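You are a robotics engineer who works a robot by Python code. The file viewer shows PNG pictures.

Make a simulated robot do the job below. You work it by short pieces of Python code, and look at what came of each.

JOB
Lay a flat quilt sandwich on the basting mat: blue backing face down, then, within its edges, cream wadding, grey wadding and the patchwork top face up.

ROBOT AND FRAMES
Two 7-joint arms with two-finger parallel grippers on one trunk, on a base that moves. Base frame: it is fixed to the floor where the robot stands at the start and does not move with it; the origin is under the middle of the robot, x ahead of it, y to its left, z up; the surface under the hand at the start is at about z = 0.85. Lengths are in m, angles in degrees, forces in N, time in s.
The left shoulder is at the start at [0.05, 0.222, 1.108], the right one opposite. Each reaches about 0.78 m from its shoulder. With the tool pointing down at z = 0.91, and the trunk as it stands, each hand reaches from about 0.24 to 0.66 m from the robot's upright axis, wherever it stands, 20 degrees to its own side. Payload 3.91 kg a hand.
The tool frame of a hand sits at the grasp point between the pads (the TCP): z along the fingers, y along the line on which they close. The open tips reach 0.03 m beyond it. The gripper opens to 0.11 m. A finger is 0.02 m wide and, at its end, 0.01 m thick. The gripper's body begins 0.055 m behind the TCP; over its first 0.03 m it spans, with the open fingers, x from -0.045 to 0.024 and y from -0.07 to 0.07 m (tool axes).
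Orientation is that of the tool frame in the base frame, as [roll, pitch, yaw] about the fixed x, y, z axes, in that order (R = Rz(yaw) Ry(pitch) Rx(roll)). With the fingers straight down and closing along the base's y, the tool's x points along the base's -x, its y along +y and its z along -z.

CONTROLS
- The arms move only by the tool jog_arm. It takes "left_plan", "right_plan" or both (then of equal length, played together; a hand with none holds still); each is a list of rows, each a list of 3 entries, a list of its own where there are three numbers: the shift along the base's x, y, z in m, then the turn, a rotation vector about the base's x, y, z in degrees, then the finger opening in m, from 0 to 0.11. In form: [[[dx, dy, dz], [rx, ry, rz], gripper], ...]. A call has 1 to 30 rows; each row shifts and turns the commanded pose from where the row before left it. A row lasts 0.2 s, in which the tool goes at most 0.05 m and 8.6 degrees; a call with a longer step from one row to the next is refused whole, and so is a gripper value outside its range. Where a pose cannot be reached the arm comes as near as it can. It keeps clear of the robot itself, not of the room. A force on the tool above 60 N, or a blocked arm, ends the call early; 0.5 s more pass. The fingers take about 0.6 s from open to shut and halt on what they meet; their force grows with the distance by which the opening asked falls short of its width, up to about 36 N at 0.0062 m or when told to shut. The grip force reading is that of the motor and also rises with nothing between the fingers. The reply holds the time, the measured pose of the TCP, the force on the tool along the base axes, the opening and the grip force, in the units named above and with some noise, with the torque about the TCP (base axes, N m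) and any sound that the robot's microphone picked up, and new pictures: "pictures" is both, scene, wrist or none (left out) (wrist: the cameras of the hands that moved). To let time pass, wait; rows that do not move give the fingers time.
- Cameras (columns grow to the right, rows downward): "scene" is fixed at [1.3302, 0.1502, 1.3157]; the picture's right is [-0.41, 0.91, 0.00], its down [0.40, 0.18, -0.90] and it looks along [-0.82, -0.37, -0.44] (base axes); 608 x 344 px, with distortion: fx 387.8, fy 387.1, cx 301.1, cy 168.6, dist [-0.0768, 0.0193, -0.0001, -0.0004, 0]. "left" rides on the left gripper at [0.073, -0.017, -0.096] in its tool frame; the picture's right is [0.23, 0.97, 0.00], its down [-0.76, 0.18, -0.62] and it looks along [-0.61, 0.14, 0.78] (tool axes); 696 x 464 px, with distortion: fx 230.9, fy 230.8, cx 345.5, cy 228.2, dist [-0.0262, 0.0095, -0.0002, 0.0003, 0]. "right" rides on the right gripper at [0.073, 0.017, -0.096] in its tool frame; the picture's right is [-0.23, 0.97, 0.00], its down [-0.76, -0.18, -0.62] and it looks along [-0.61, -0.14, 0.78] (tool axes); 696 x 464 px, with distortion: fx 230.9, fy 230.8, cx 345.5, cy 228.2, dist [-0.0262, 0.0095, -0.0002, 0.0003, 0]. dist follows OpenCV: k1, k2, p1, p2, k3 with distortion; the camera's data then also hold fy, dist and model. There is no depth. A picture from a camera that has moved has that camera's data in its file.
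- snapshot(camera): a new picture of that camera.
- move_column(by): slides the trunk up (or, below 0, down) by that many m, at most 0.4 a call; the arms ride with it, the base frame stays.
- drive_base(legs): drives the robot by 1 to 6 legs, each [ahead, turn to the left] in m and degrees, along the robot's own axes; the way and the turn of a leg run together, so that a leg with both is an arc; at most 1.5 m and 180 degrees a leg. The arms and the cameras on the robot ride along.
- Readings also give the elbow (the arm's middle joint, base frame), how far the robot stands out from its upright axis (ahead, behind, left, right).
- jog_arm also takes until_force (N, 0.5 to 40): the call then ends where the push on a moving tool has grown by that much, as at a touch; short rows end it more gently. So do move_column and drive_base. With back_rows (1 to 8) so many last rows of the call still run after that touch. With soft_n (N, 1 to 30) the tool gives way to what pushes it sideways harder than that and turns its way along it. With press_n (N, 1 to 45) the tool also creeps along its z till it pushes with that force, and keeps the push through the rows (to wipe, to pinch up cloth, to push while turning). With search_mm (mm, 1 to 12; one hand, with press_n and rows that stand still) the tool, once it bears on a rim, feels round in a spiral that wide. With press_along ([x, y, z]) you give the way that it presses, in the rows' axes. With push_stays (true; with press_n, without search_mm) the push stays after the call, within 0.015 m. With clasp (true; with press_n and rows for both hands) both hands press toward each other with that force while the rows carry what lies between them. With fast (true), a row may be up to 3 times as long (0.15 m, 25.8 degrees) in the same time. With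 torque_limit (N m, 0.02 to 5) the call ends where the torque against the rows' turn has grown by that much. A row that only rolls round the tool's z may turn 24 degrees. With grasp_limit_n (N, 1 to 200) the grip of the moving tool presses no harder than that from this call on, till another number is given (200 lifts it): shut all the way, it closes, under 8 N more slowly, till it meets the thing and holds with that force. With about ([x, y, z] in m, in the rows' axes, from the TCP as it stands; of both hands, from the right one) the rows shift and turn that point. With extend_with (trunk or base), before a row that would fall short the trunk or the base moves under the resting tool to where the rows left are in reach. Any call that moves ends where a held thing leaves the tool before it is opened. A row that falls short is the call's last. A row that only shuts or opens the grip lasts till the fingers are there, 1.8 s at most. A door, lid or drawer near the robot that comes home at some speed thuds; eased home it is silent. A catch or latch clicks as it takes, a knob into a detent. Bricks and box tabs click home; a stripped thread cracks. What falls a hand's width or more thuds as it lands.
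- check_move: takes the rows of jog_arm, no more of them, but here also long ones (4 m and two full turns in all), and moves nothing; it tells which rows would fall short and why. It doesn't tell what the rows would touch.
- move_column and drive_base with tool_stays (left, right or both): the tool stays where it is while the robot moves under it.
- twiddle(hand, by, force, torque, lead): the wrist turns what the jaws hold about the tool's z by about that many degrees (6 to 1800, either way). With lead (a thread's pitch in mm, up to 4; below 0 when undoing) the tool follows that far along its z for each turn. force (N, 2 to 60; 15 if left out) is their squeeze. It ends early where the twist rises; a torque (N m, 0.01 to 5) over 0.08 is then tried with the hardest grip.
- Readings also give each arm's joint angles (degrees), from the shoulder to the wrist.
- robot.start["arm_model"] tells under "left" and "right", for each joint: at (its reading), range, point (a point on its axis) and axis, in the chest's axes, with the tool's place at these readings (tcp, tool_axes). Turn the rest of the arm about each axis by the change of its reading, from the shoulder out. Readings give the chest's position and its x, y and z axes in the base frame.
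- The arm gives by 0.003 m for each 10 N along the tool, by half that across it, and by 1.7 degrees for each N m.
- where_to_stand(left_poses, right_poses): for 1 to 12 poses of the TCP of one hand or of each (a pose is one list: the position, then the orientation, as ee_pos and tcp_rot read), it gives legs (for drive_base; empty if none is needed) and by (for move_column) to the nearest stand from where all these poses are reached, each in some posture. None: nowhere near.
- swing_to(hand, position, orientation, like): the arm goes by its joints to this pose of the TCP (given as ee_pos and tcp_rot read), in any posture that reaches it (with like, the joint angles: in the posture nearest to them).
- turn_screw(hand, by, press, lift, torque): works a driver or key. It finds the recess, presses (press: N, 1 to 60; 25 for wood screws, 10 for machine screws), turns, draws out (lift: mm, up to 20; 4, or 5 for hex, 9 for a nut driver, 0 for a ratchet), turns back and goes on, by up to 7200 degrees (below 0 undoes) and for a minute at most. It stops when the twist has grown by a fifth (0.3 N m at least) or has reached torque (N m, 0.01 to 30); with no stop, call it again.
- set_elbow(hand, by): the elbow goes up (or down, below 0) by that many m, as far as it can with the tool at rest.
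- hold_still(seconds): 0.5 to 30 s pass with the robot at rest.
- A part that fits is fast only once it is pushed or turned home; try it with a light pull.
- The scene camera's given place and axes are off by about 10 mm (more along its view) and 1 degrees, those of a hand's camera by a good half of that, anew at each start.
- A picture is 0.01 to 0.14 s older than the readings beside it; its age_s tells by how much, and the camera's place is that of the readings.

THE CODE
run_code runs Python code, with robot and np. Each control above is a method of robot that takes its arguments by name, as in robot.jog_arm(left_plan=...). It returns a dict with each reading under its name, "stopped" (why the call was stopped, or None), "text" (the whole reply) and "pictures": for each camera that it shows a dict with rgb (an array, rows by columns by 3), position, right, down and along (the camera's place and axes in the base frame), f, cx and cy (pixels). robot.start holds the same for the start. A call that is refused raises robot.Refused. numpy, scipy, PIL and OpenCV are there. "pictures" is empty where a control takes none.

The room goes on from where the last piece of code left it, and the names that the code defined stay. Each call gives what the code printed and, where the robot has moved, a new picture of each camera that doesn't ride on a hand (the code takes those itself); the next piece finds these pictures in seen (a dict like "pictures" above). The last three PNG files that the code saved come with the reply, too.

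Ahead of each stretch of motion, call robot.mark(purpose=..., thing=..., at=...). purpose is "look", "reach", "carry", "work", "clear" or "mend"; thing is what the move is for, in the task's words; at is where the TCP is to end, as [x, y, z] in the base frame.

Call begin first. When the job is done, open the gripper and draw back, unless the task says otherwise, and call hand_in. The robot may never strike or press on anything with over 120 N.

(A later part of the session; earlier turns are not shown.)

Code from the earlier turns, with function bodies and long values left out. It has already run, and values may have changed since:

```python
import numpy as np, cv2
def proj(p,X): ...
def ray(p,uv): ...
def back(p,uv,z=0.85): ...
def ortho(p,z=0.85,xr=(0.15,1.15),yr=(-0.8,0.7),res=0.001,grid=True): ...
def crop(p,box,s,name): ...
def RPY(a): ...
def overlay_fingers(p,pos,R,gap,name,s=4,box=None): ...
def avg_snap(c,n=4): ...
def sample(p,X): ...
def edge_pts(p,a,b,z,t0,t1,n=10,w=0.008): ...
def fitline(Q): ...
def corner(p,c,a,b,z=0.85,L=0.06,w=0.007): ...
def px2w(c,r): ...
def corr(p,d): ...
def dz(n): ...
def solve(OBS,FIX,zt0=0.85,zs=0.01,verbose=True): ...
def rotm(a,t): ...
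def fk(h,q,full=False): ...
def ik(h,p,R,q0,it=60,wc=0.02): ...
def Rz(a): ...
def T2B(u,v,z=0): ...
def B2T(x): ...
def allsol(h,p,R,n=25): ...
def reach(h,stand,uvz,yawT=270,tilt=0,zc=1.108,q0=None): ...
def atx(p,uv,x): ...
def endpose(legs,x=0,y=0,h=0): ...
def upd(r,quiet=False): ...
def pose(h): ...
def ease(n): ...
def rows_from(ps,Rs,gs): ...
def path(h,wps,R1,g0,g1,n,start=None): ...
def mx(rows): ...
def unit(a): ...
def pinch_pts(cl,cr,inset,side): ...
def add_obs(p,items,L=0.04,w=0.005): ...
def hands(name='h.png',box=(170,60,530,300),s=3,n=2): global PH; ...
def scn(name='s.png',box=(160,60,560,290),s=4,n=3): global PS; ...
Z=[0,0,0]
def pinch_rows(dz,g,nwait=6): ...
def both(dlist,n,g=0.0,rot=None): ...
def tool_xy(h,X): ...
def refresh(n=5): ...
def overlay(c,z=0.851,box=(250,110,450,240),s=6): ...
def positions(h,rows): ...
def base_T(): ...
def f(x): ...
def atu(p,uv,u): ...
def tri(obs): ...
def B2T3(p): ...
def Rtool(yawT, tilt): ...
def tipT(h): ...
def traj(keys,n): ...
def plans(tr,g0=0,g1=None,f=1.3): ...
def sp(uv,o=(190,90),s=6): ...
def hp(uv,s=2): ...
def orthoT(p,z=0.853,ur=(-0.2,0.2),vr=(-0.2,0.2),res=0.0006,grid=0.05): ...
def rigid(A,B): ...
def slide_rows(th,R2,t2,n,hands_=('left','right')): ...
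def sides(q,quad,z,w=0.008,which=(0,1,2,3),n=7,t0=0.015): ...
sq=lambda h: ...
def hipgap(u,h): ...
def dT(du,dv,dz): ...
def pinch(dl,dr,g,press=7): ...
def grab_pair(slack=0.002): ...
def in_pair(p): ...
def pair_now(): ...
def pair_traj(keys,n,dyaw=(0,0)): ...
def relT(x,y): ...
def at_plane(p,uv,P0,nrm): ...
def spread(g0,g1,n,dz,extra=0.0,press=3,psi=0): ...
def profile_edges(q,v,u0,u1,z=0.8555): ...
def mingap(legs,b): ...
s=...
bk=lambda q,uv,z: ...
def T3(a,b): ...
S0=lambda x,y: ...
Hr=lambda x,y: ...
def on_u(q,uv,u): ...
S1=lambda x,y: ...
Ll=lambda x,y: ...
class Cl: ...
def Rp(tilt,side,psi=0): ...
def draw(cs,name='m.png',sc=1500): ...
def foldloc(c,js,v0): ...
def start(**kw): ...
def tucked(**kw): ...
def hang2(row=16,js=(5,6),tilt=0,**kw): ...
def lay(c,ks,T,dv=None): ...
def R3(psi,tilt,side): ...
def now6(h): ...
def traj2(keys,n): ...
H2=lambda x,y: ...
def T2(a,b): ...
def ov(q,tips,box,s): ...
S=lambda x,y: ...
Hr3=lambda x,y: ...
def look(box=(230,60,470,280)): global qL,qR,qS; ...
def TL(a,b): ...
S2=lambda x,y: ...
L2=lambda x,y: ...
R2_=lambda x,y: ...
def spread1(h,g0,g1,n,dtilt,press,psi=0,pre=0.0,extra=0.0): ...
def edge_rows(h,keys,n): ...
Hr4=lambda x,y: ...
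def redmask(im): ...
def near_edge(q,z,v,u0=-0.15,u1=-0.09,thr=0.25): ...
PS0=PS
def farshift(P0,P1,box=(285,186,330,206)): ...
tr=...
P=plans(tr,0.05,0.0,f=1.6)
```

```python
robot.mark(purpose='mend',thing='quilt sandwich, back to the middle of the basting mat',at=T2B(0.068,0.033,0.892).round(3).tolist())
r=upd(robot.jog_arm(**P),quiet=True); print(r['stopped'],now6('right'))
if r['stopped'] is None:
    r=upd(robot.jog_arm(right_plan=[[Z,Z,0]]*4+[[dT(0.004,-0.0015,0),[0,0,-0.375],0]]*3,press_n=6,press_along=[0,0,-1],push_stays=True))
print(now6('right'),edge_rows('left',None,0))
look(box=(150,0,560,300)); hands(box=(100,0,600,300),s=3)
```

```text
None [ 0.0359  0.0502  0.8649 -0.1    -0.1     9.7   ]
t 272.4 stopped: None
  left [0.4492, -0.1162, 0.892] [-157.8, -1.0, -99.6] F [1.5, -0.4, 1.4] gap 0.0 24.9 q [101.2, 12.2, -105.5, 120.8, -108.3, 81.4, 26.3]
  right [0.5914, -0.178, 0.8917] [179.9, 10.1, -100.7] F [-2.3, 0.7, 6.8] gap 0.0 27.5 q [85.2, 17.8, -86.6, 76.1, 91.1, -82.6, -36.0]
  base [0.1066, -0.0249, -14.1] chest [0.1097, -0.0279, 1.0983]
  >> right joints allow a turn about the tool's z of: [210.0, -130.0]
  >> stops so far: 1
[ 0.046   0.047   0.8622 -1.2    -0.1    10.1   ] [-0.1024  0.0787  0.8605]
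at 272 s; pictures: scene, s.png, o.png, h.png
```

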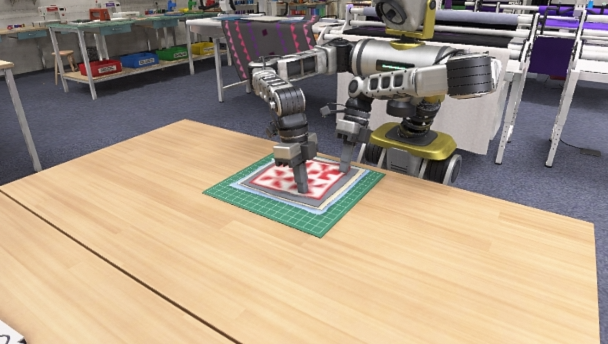

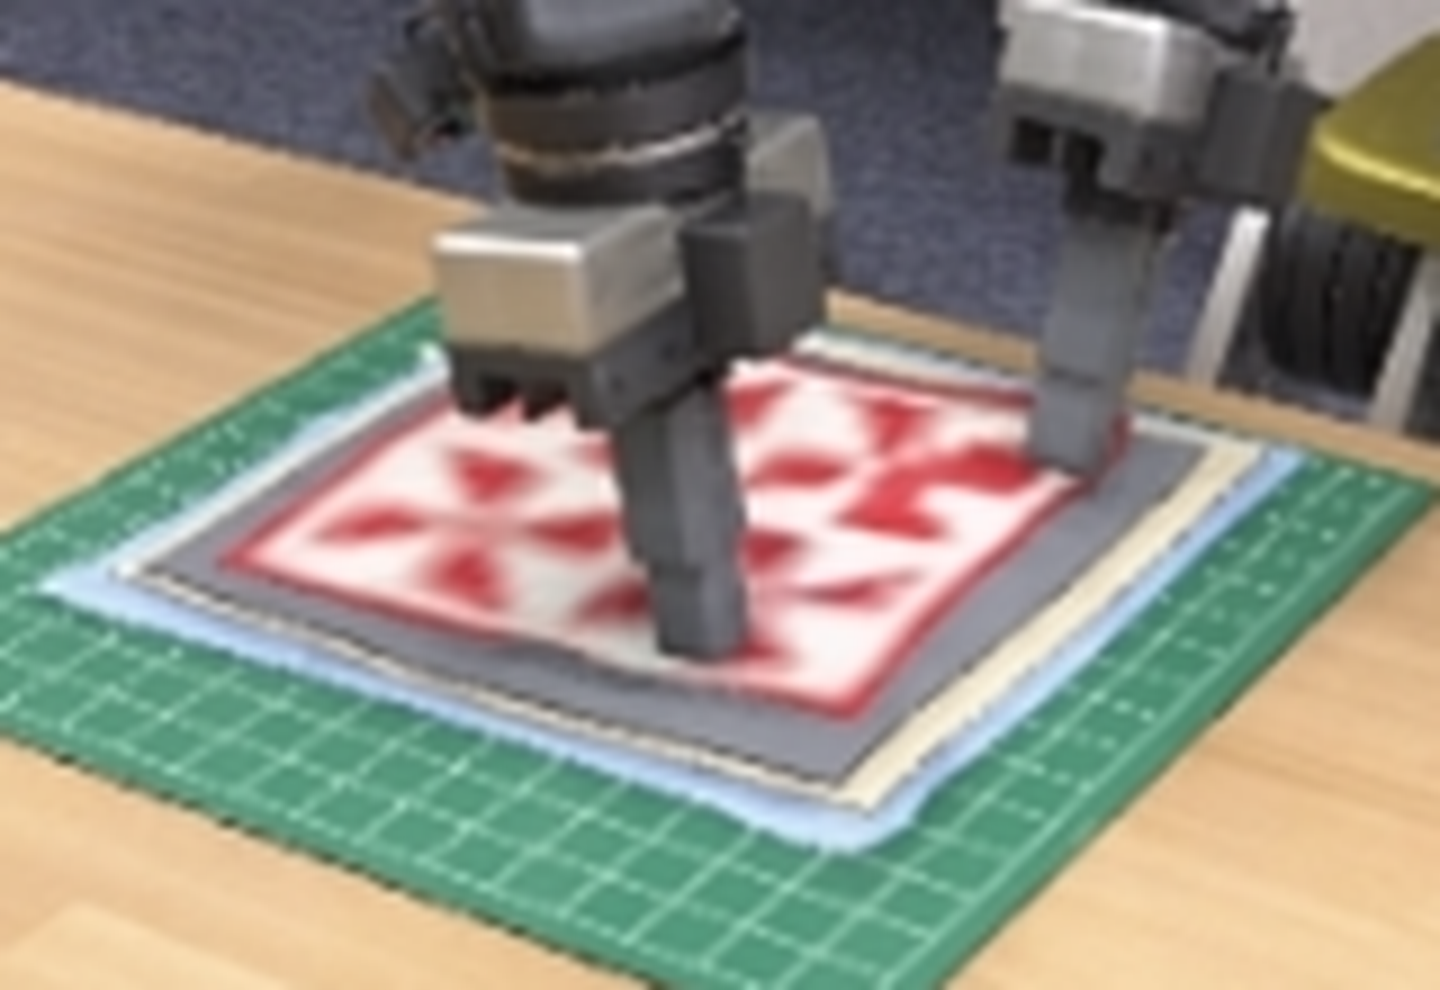

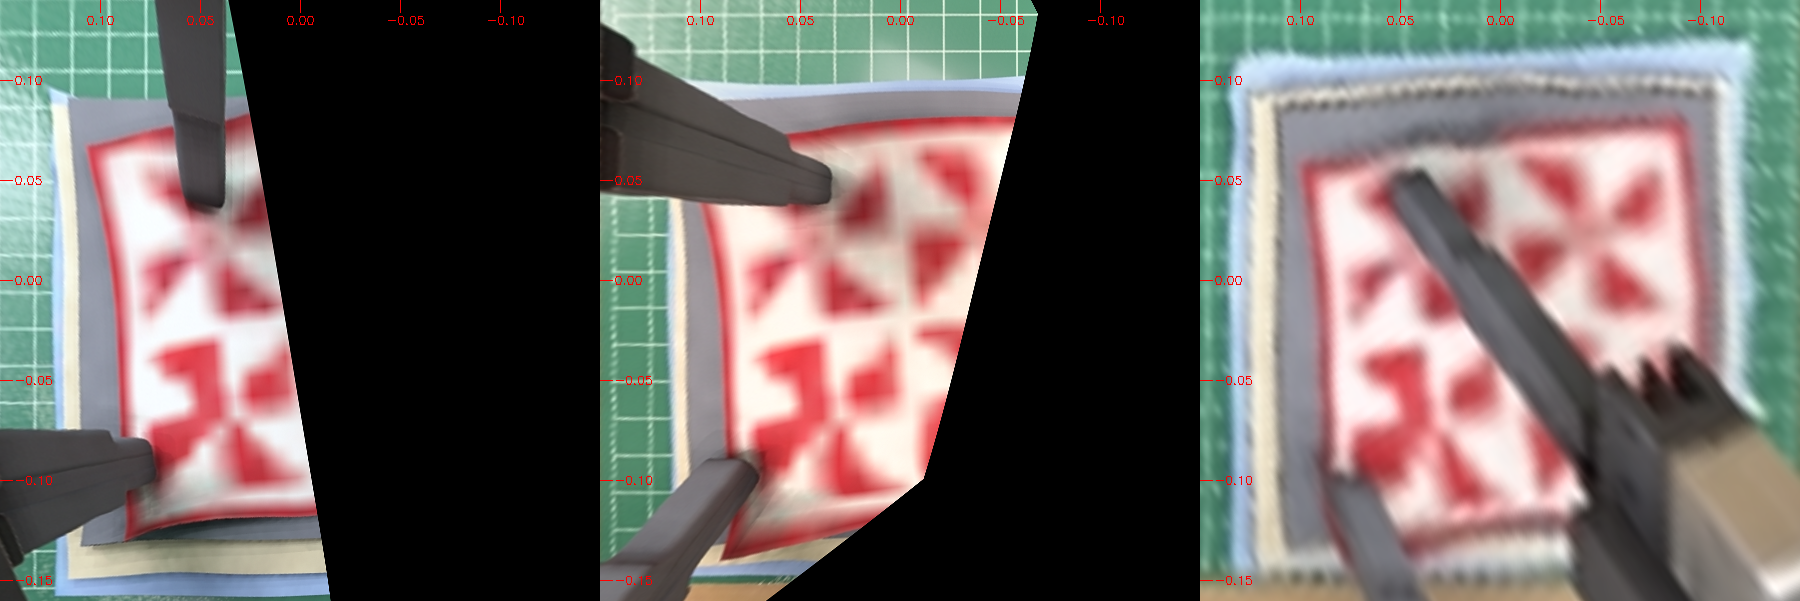

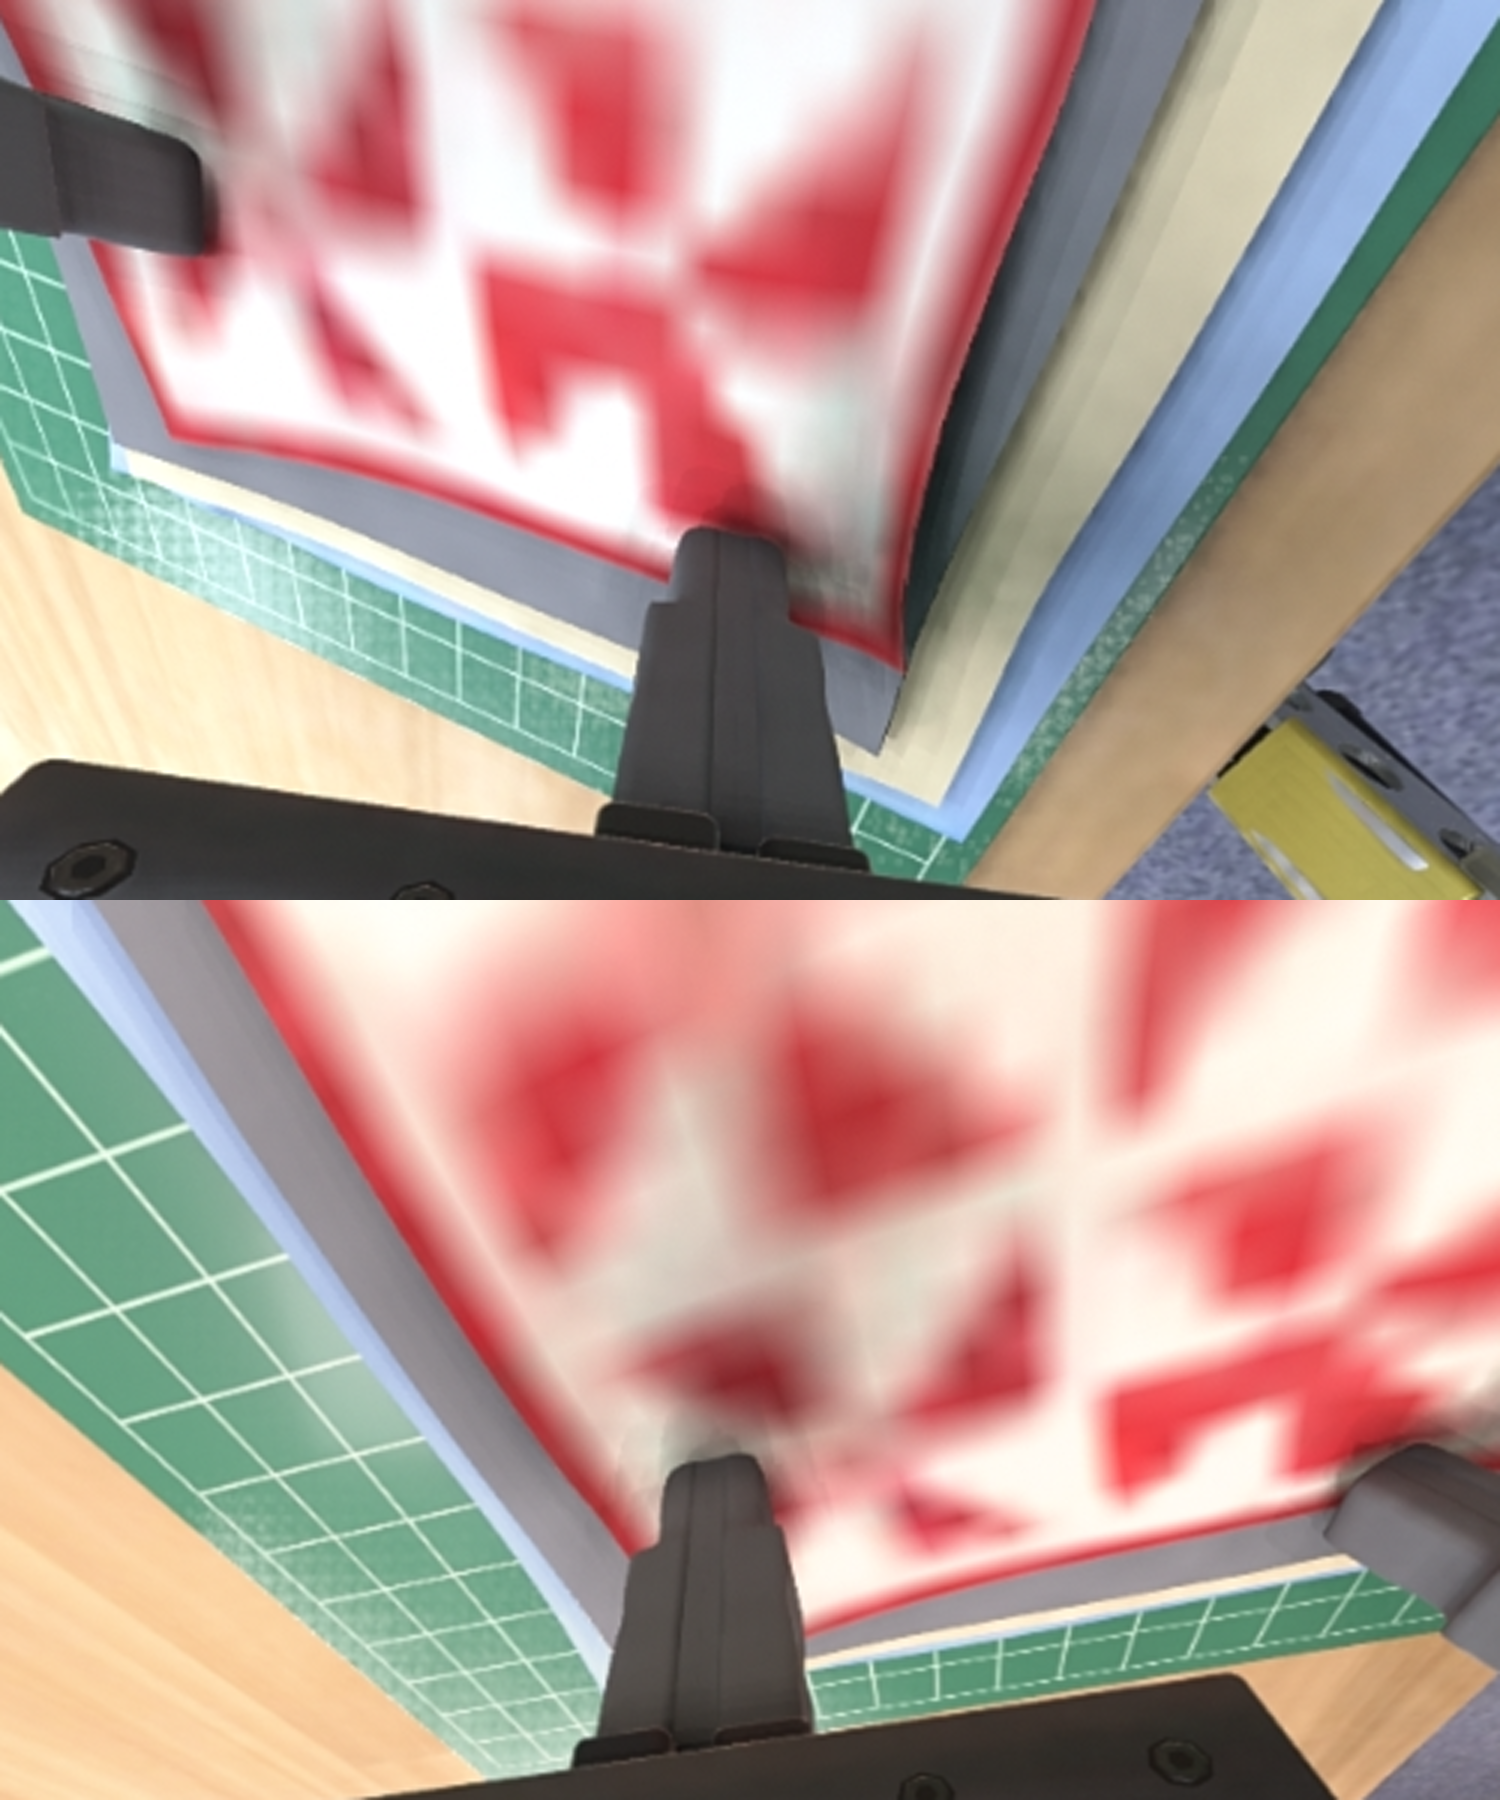

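```python
robot.mark(purpose='work',thing='smooth the near-left corner of the quilt sandwich',at=T2B(-0.142,0.08,0.892).round(3).tolist())
r=upd(robot.jog_arm(left_plan=[[dT(-0.004,0.0003,0.0005),Z,0]]+[[dT(-0.004,0.0003,0),Z,0]]*8,press_n=1.0,press_along=[0,0,-1]))
print(now6('right'),edge_rows('left',None,0))
look(box=(150,0,560,300)); hands(box=(100,0,600,300),s=3)
```

```text
t 274.7 stopped: None
  left [0.4143, -0.1071, 0.892] [-157.9, -1.0, -99.6] F [-0.6, 0.9, 0.7] gap 0.0 25.0 q [101.0, 10.0, -104.8, 126.5, -108.4, 84.1, 33.6]
  right [0.5917, -0.1781, 0.8917] [180.0, 10.1, -100.7] F [-2.2, -0.2, 5.7] gap 0.0 27.5 q [85.2, 17.8, -86.6, 76.1, 91.0, -82.6, -36.0]
  base [0.1066, -0.0249, -14.1] chest [0.1098, -0.0278, 1.0983]
  >> left joints allow a turn about the tool's z of: [210.0, -150.0]
  >> stops so far: 1
[ 0.0464  0.047   0.8622 -1.2     0.     10.1   ] [-0.1384  0.0819  0.8604]
at 275 s; pictures: scene, s.png, o.png, h.png
```

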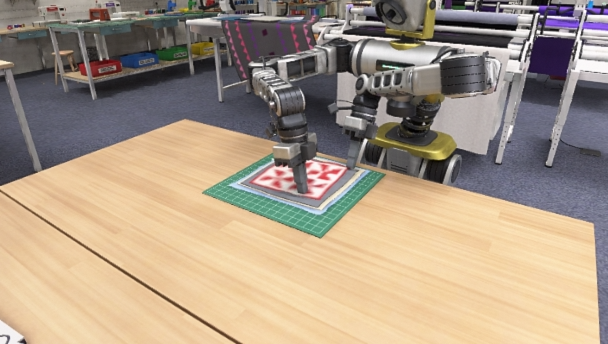

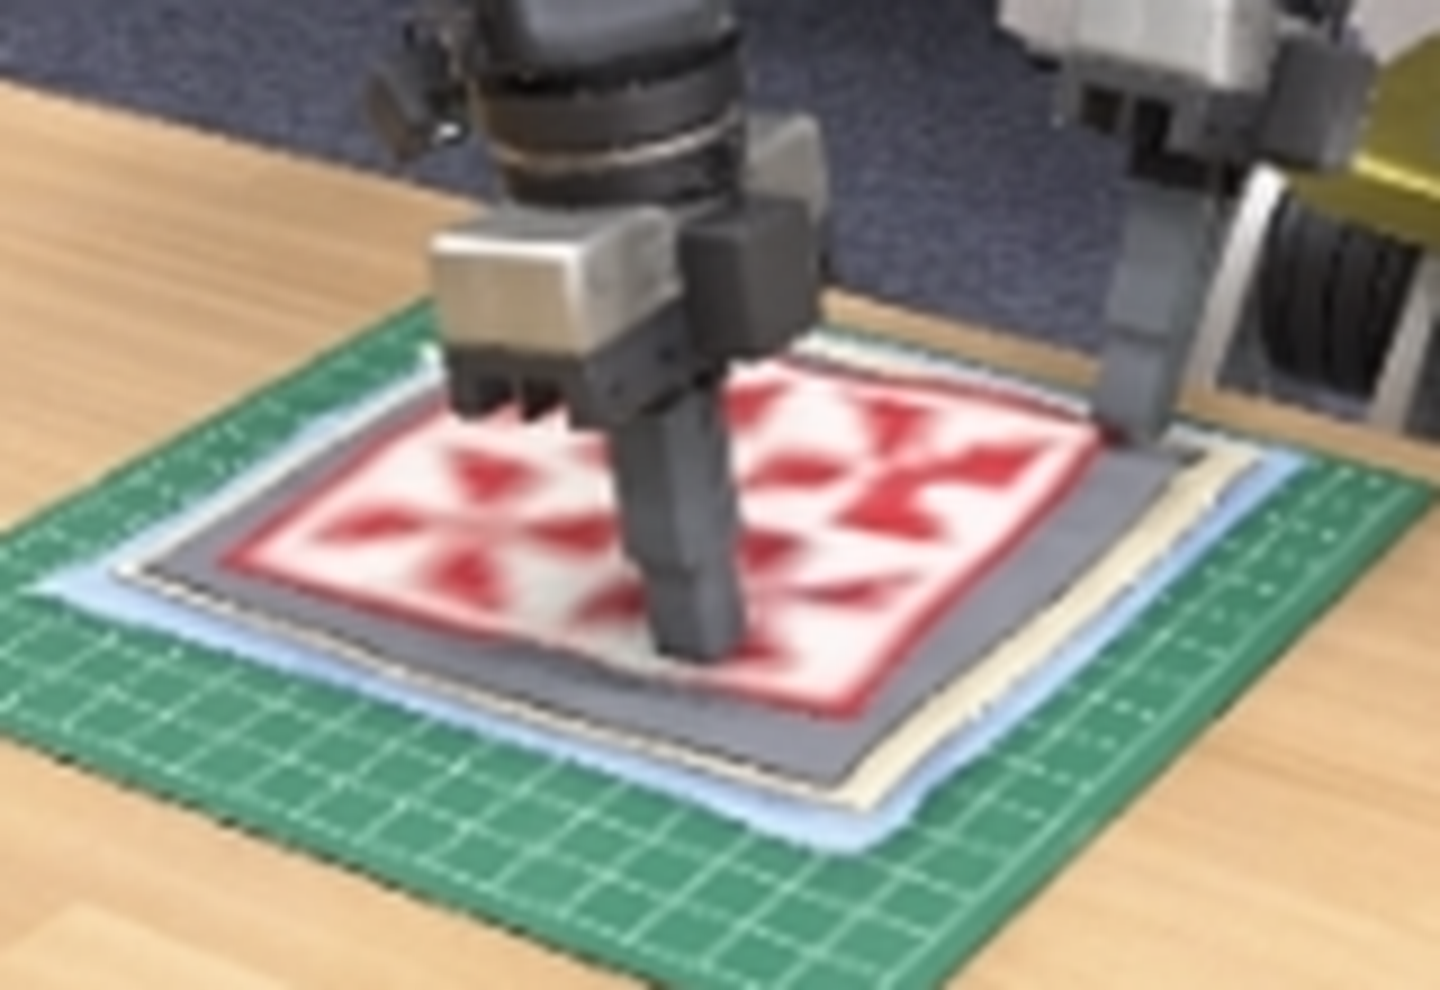

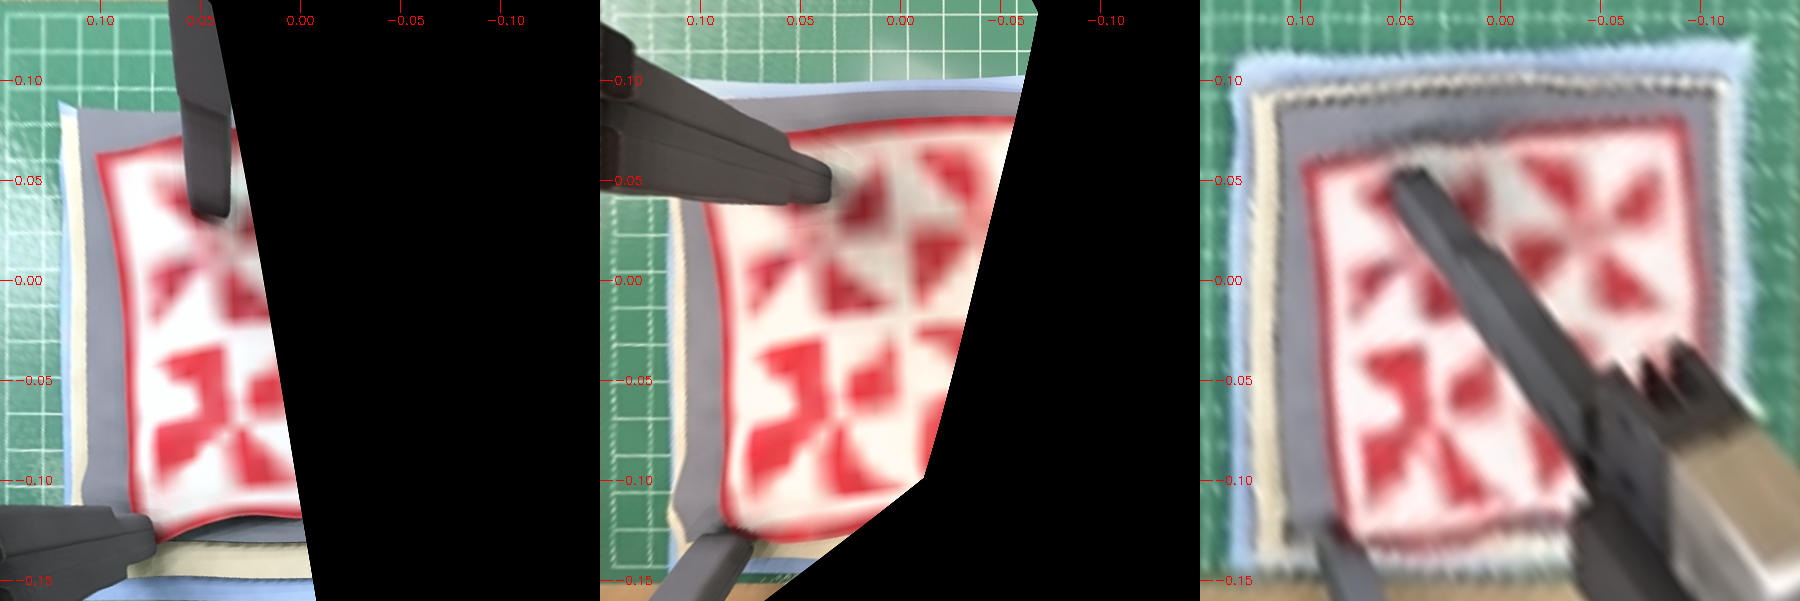

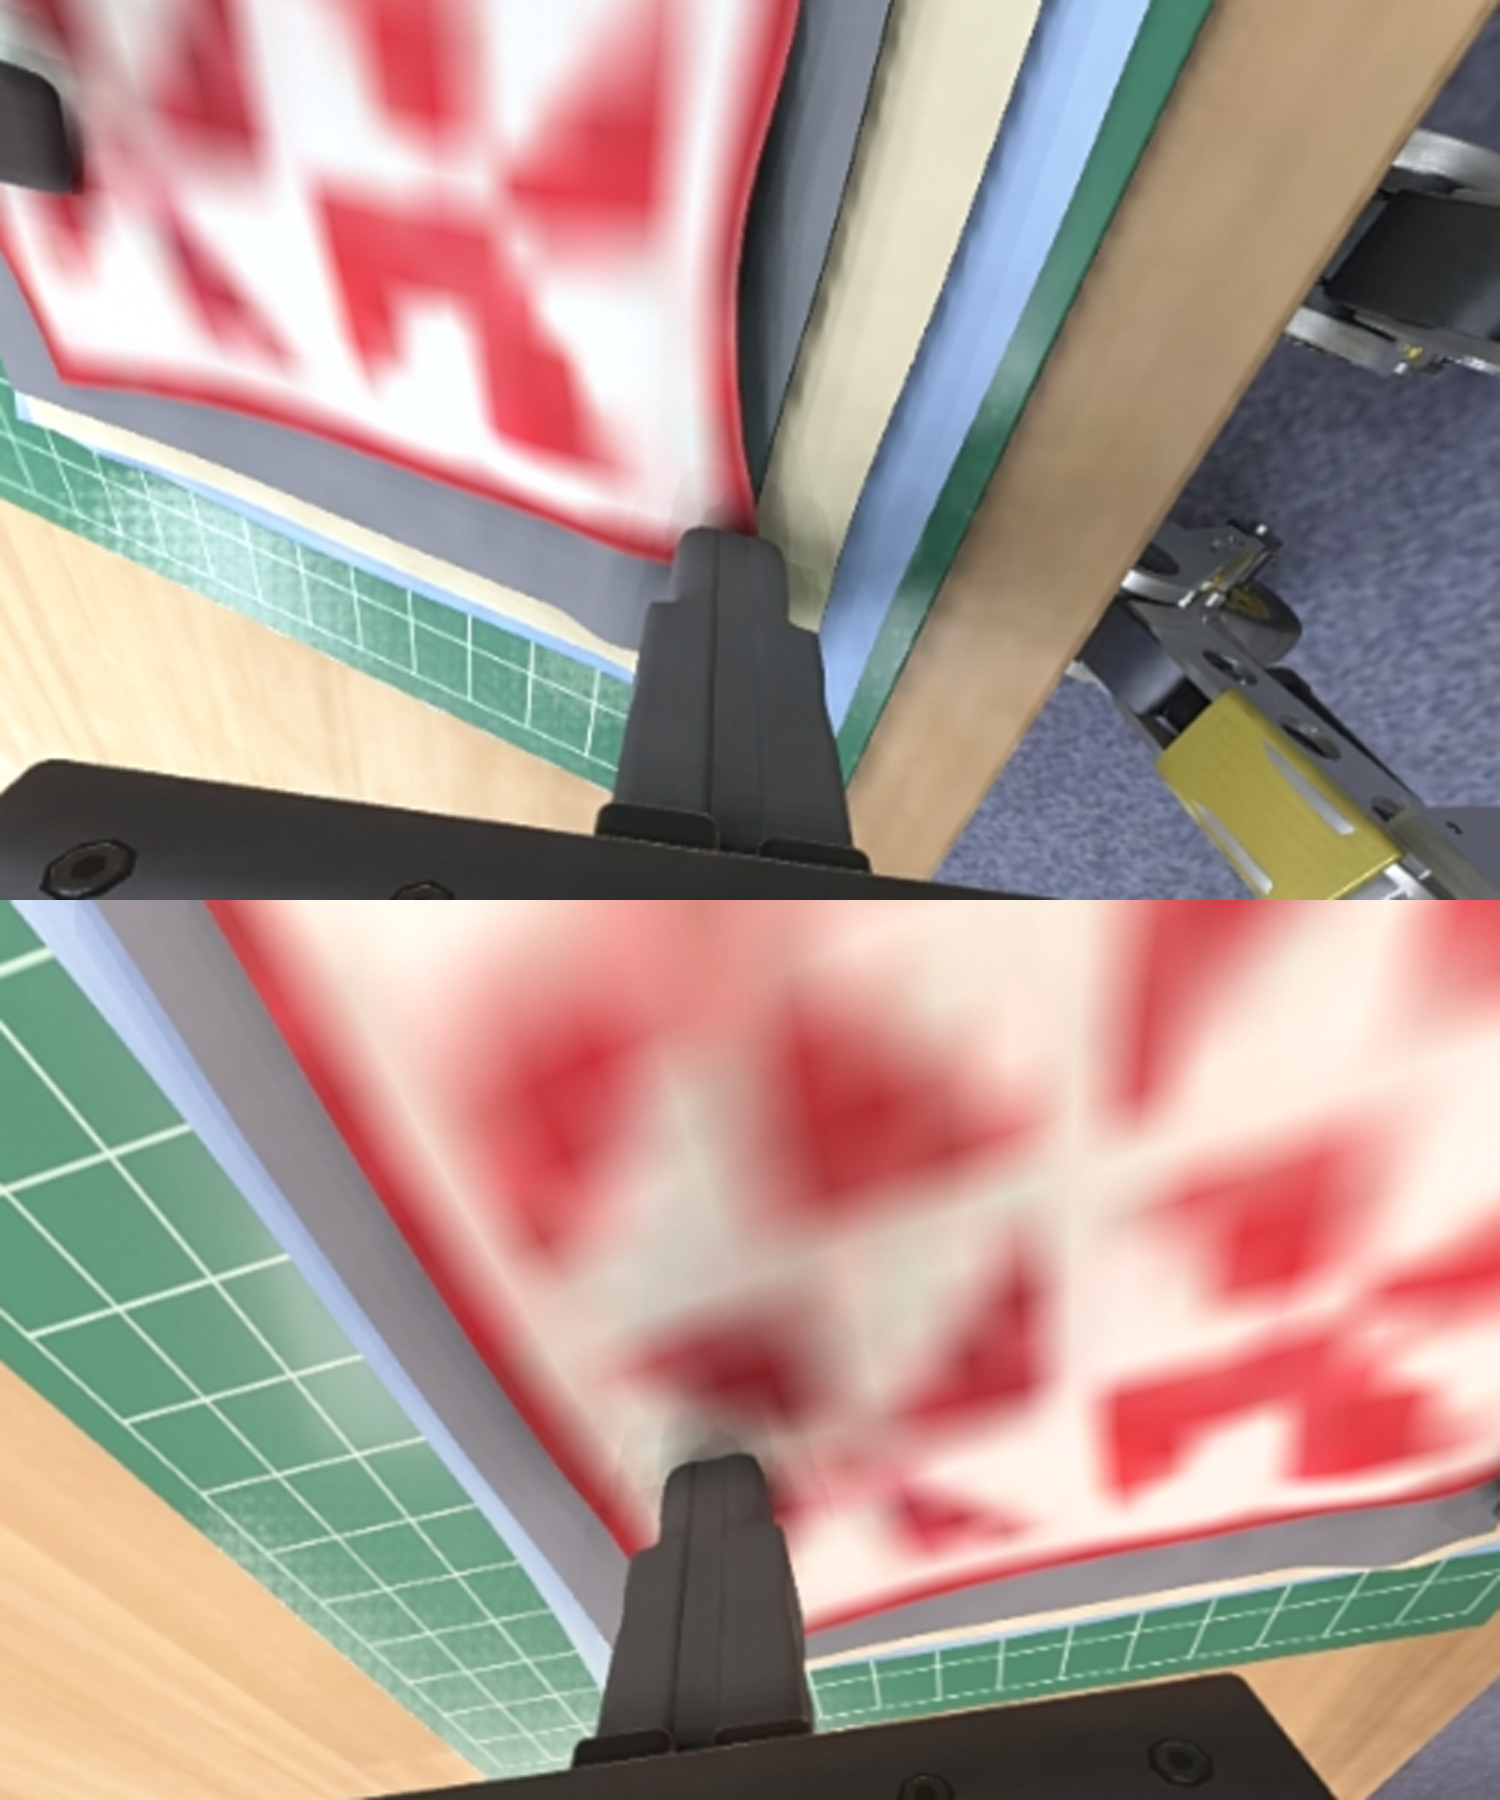

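```python
b=now6('left'); print(b)
tr=traj2({'left':[(b[0],b[1]+0.001,0.885,0,20,-1),(-0.115,0.105,0.925,0,8,-3),(-0.095,0.125,0.945,0,2,-4)]},8)
P=plans(tr,0.0,0.06,f=1.0)
P['left_plan']=[[x[0],x[1],(0 if i<2 else min(0.06,0.012*(i-1)))] for i,x in enumerate(P['left_plan'])]
print(robot.check_move(**P)['text'][:300])
robot.mark(purpose='clear',thing='near-left corner of the quilt sandwich',at=tr['left'][0][-1].round(3).tolist())
r=upd(robot.jog_arm(**P),quiet=True); print(r['stopped'],now6('left'))
look(box=(150,0,560,300)); hands(box=(100,0,600,300),s=3)
```

```text
[-0.1291  0.0819  0.8642 -0.1    22.1    -1.    ]
every row is in reach
None [-0.0937  0.1253  0.9444  0.1     1.9    -4.    ]
at 277 s; pictures: scene, s.png, o.png, h.png
```

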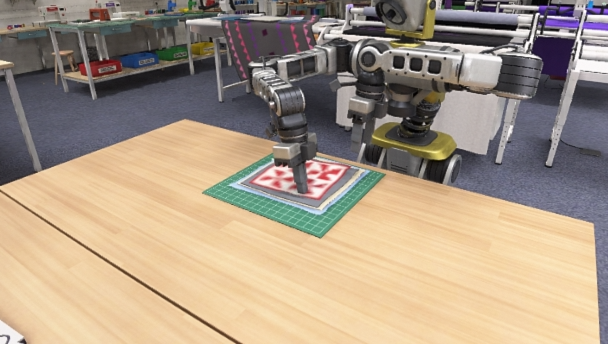

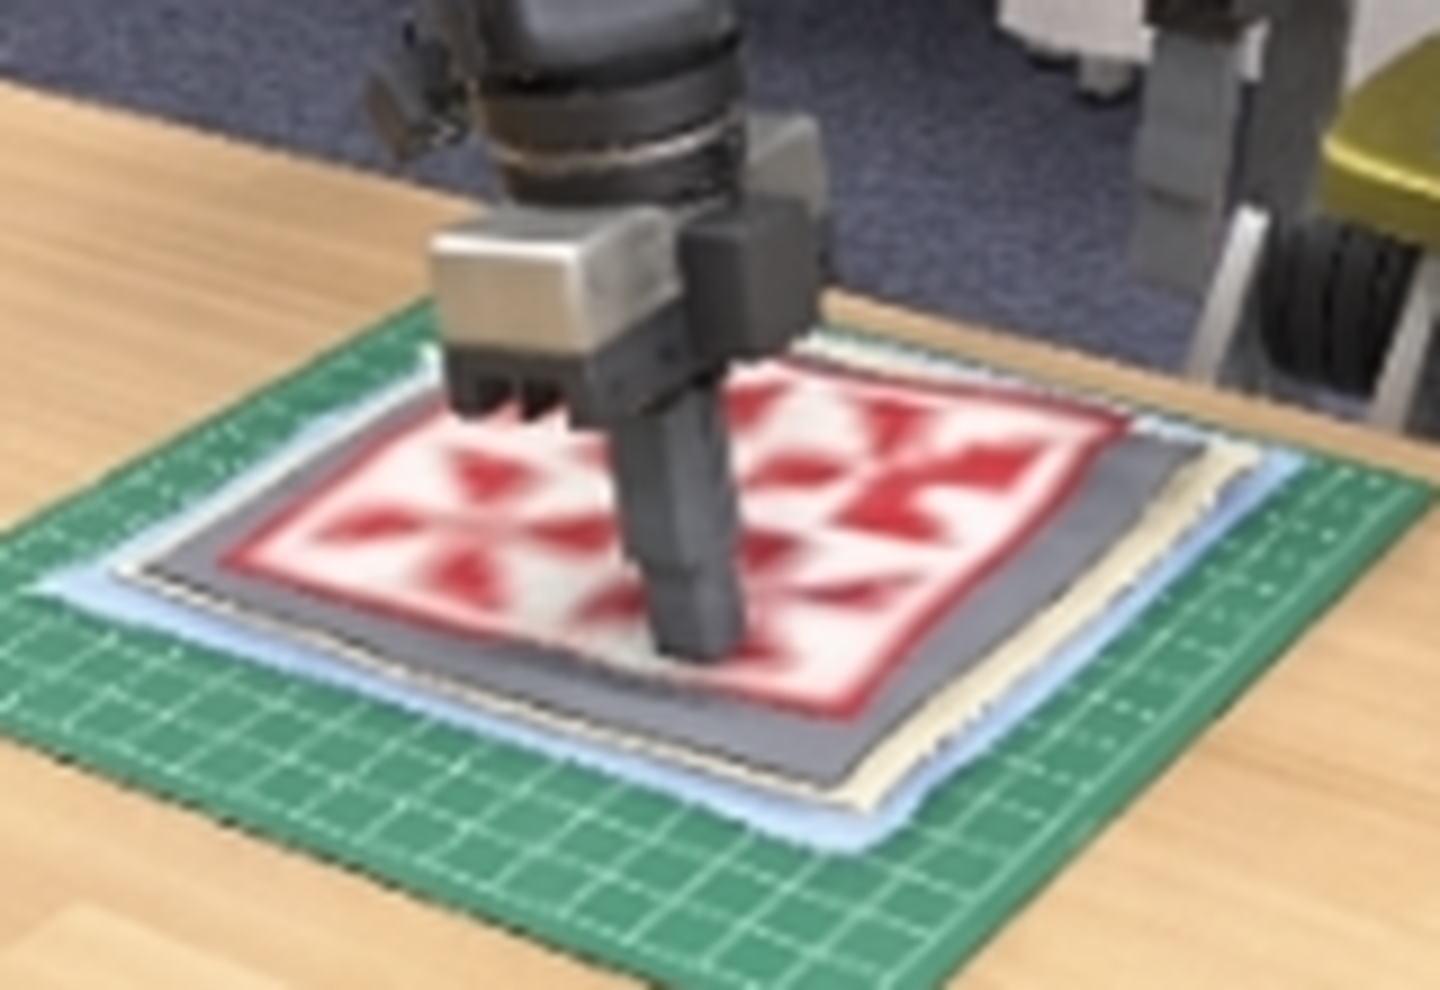

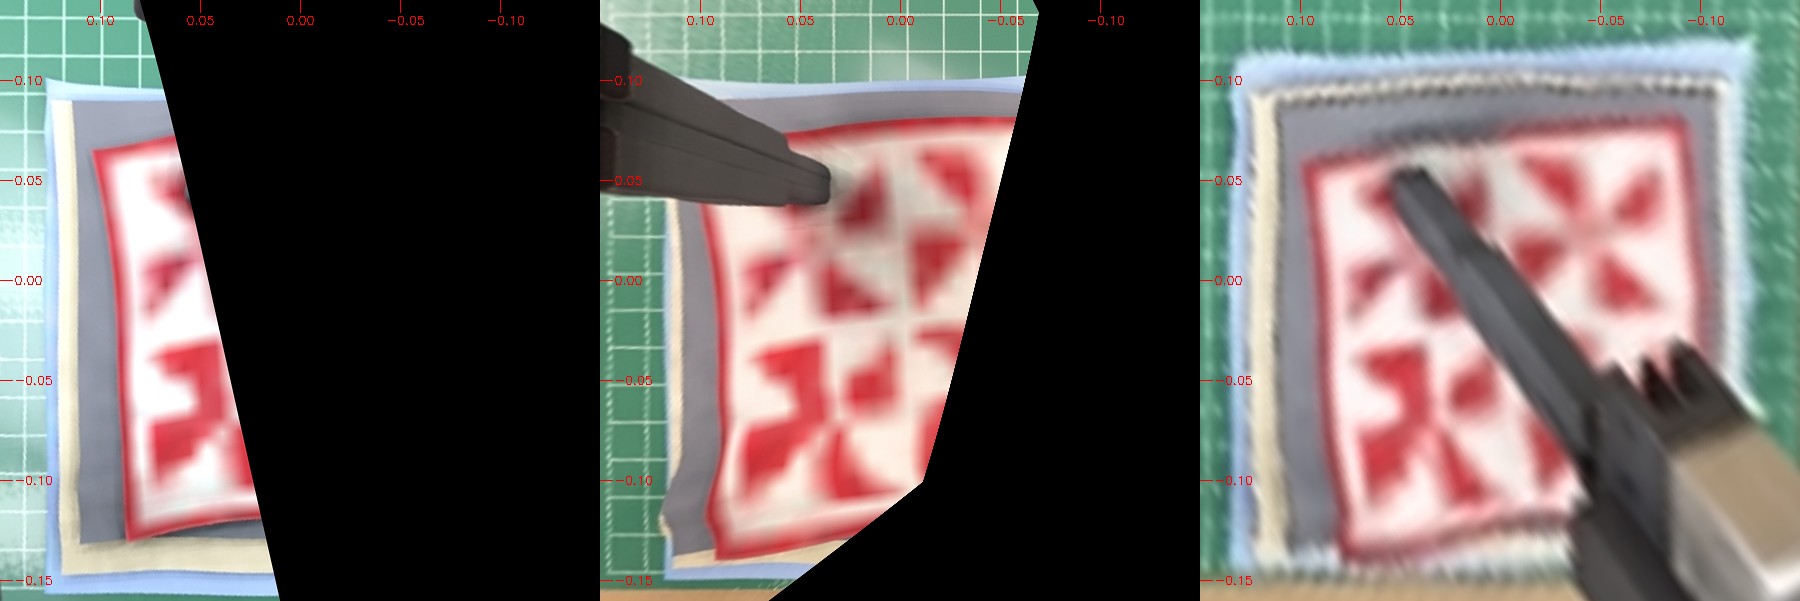

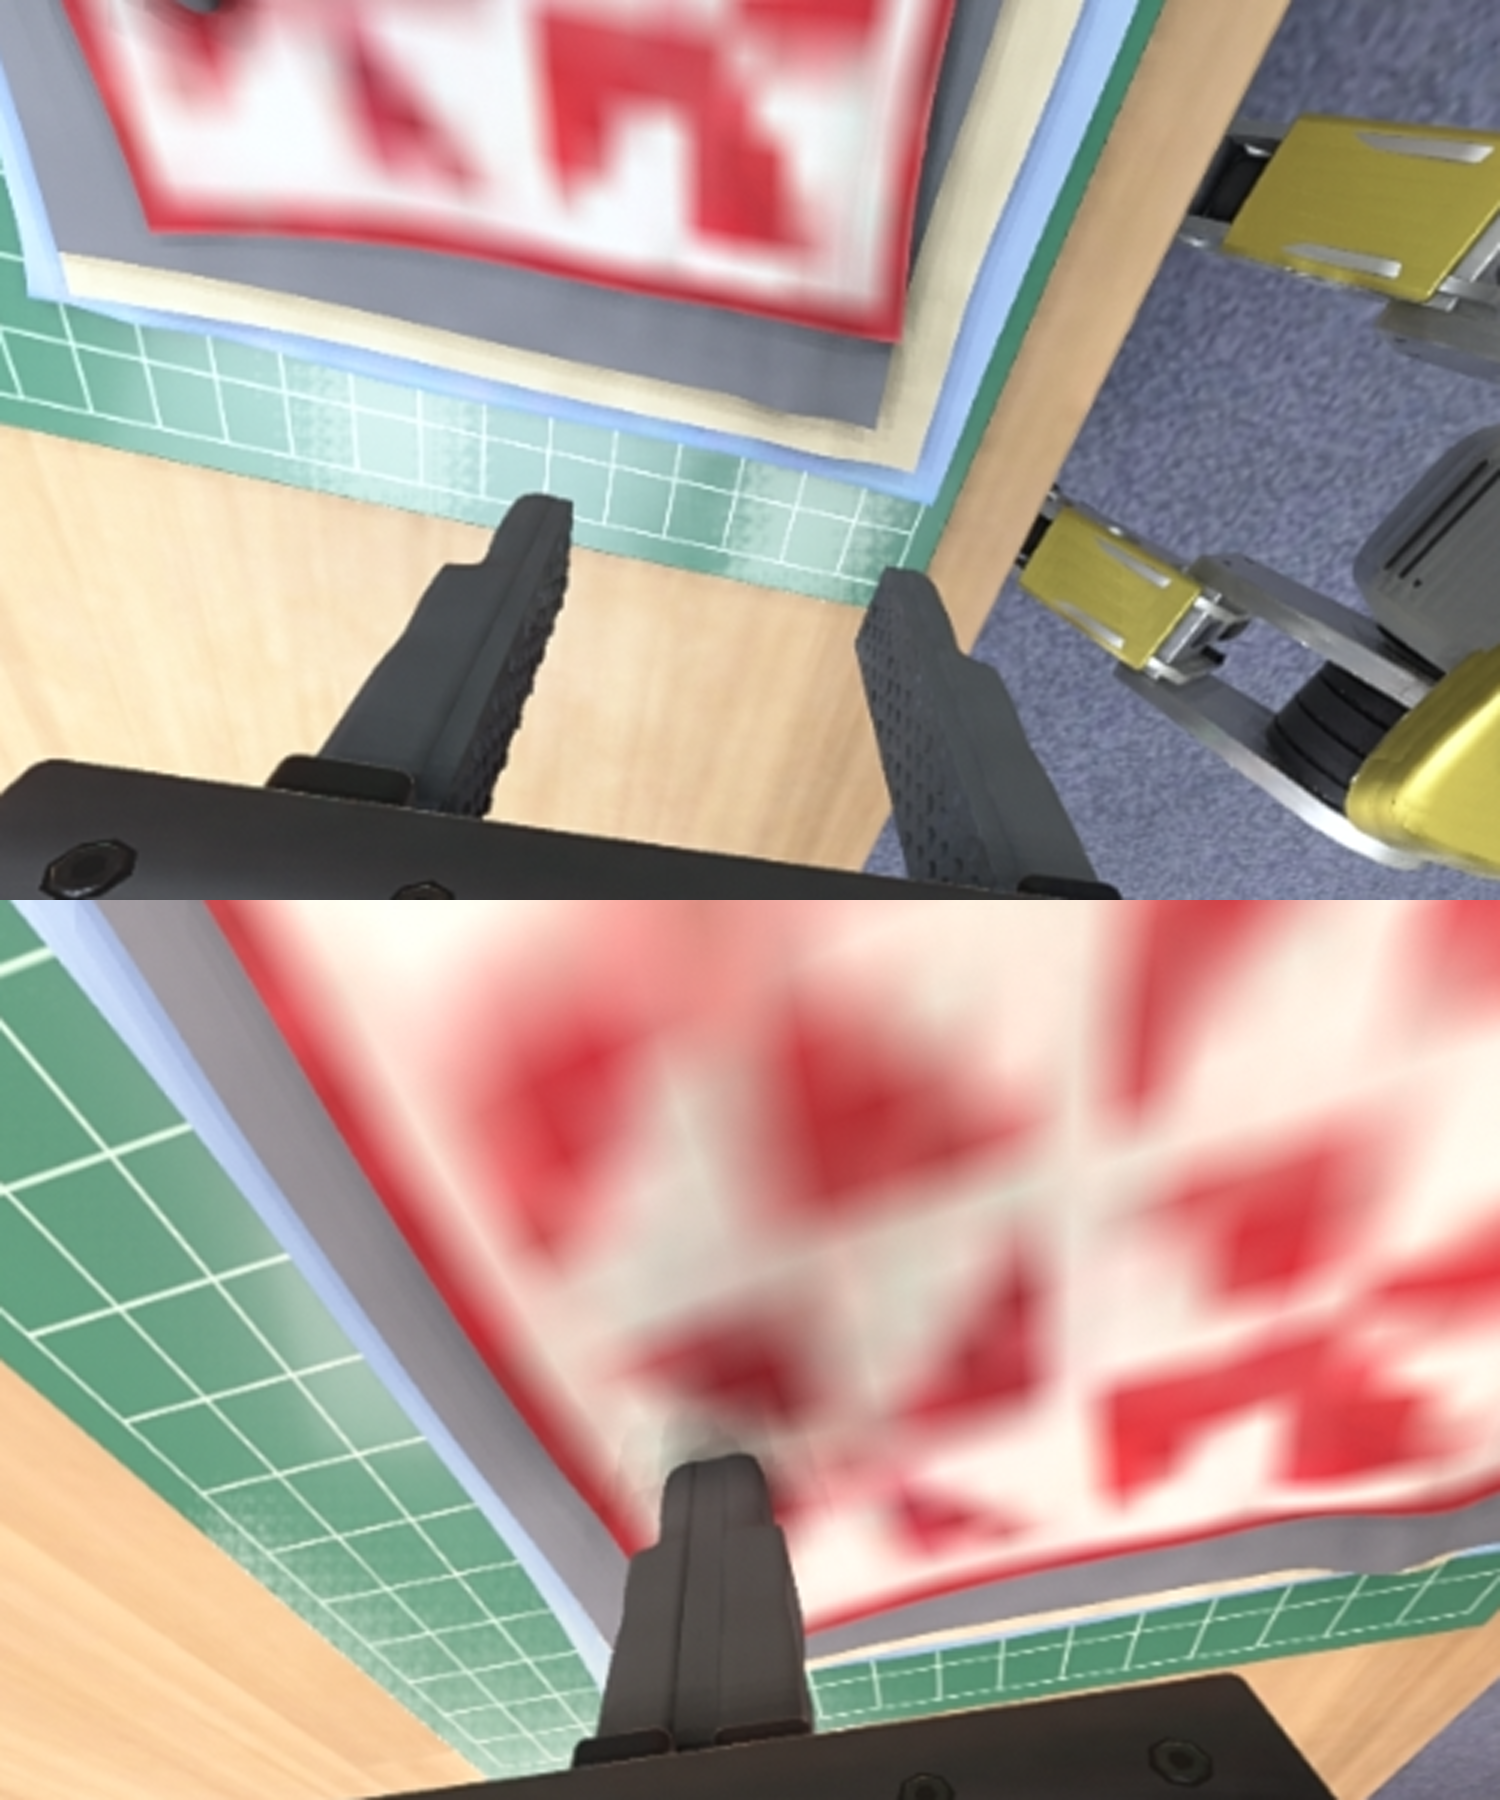

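```python
robot.mark(purpose='mend',thing='quilt sandwich, back to the middle of the basting mat',at=T2B(0.068,0.042,0.892).round(3).tolist())
r=upd(robot.jog_arm(right_plan=[[dT(0.002,0,0),Z,0]]+[[dT(0.004,0,0),[0,0,-0.2],0]]*4+[[dT(0.003,0,0),Z,0]]+[[Z,Z,0]],press_n=6,press_along=[0,0,-1]))
print(now6('right'))
look(box=(150,0,560,300)); hands(box=(100,0,600,300),s=3)
```

```text
t 278.2 stopped: None
  left [0.4665, -0.0706, 0.9742] [-178.0, -3.7, -99.4] F [-0.3, -0.1, 0.1] gap 0.0598 0.0 q [103.0, 28.1, -90.7, 115.4, -79.4, 86.4, 2.2]
  right [0.6142, -0.1827, 0.8894] [-180.0, 10.1, -101.7] F [-1.8, 0.7, 5.6] gap 0.0 28.6 q [85.1, 14.9, -86.0, 68.6, 91.2, -83.0, -39.5]
  base [0.1066, -0.0249, -14.1] chest [0.1098, -0.0278, 1.0983]
  >> right joints allow a turn about the tool's z of: [210.0, -130.0]
  >> stops so far: 1
[ 0.0694  0.0461  0.8599 -2.2     0.     10.1   ]
at 278 s; pictures: scene, s.png, o.png, h.png
```

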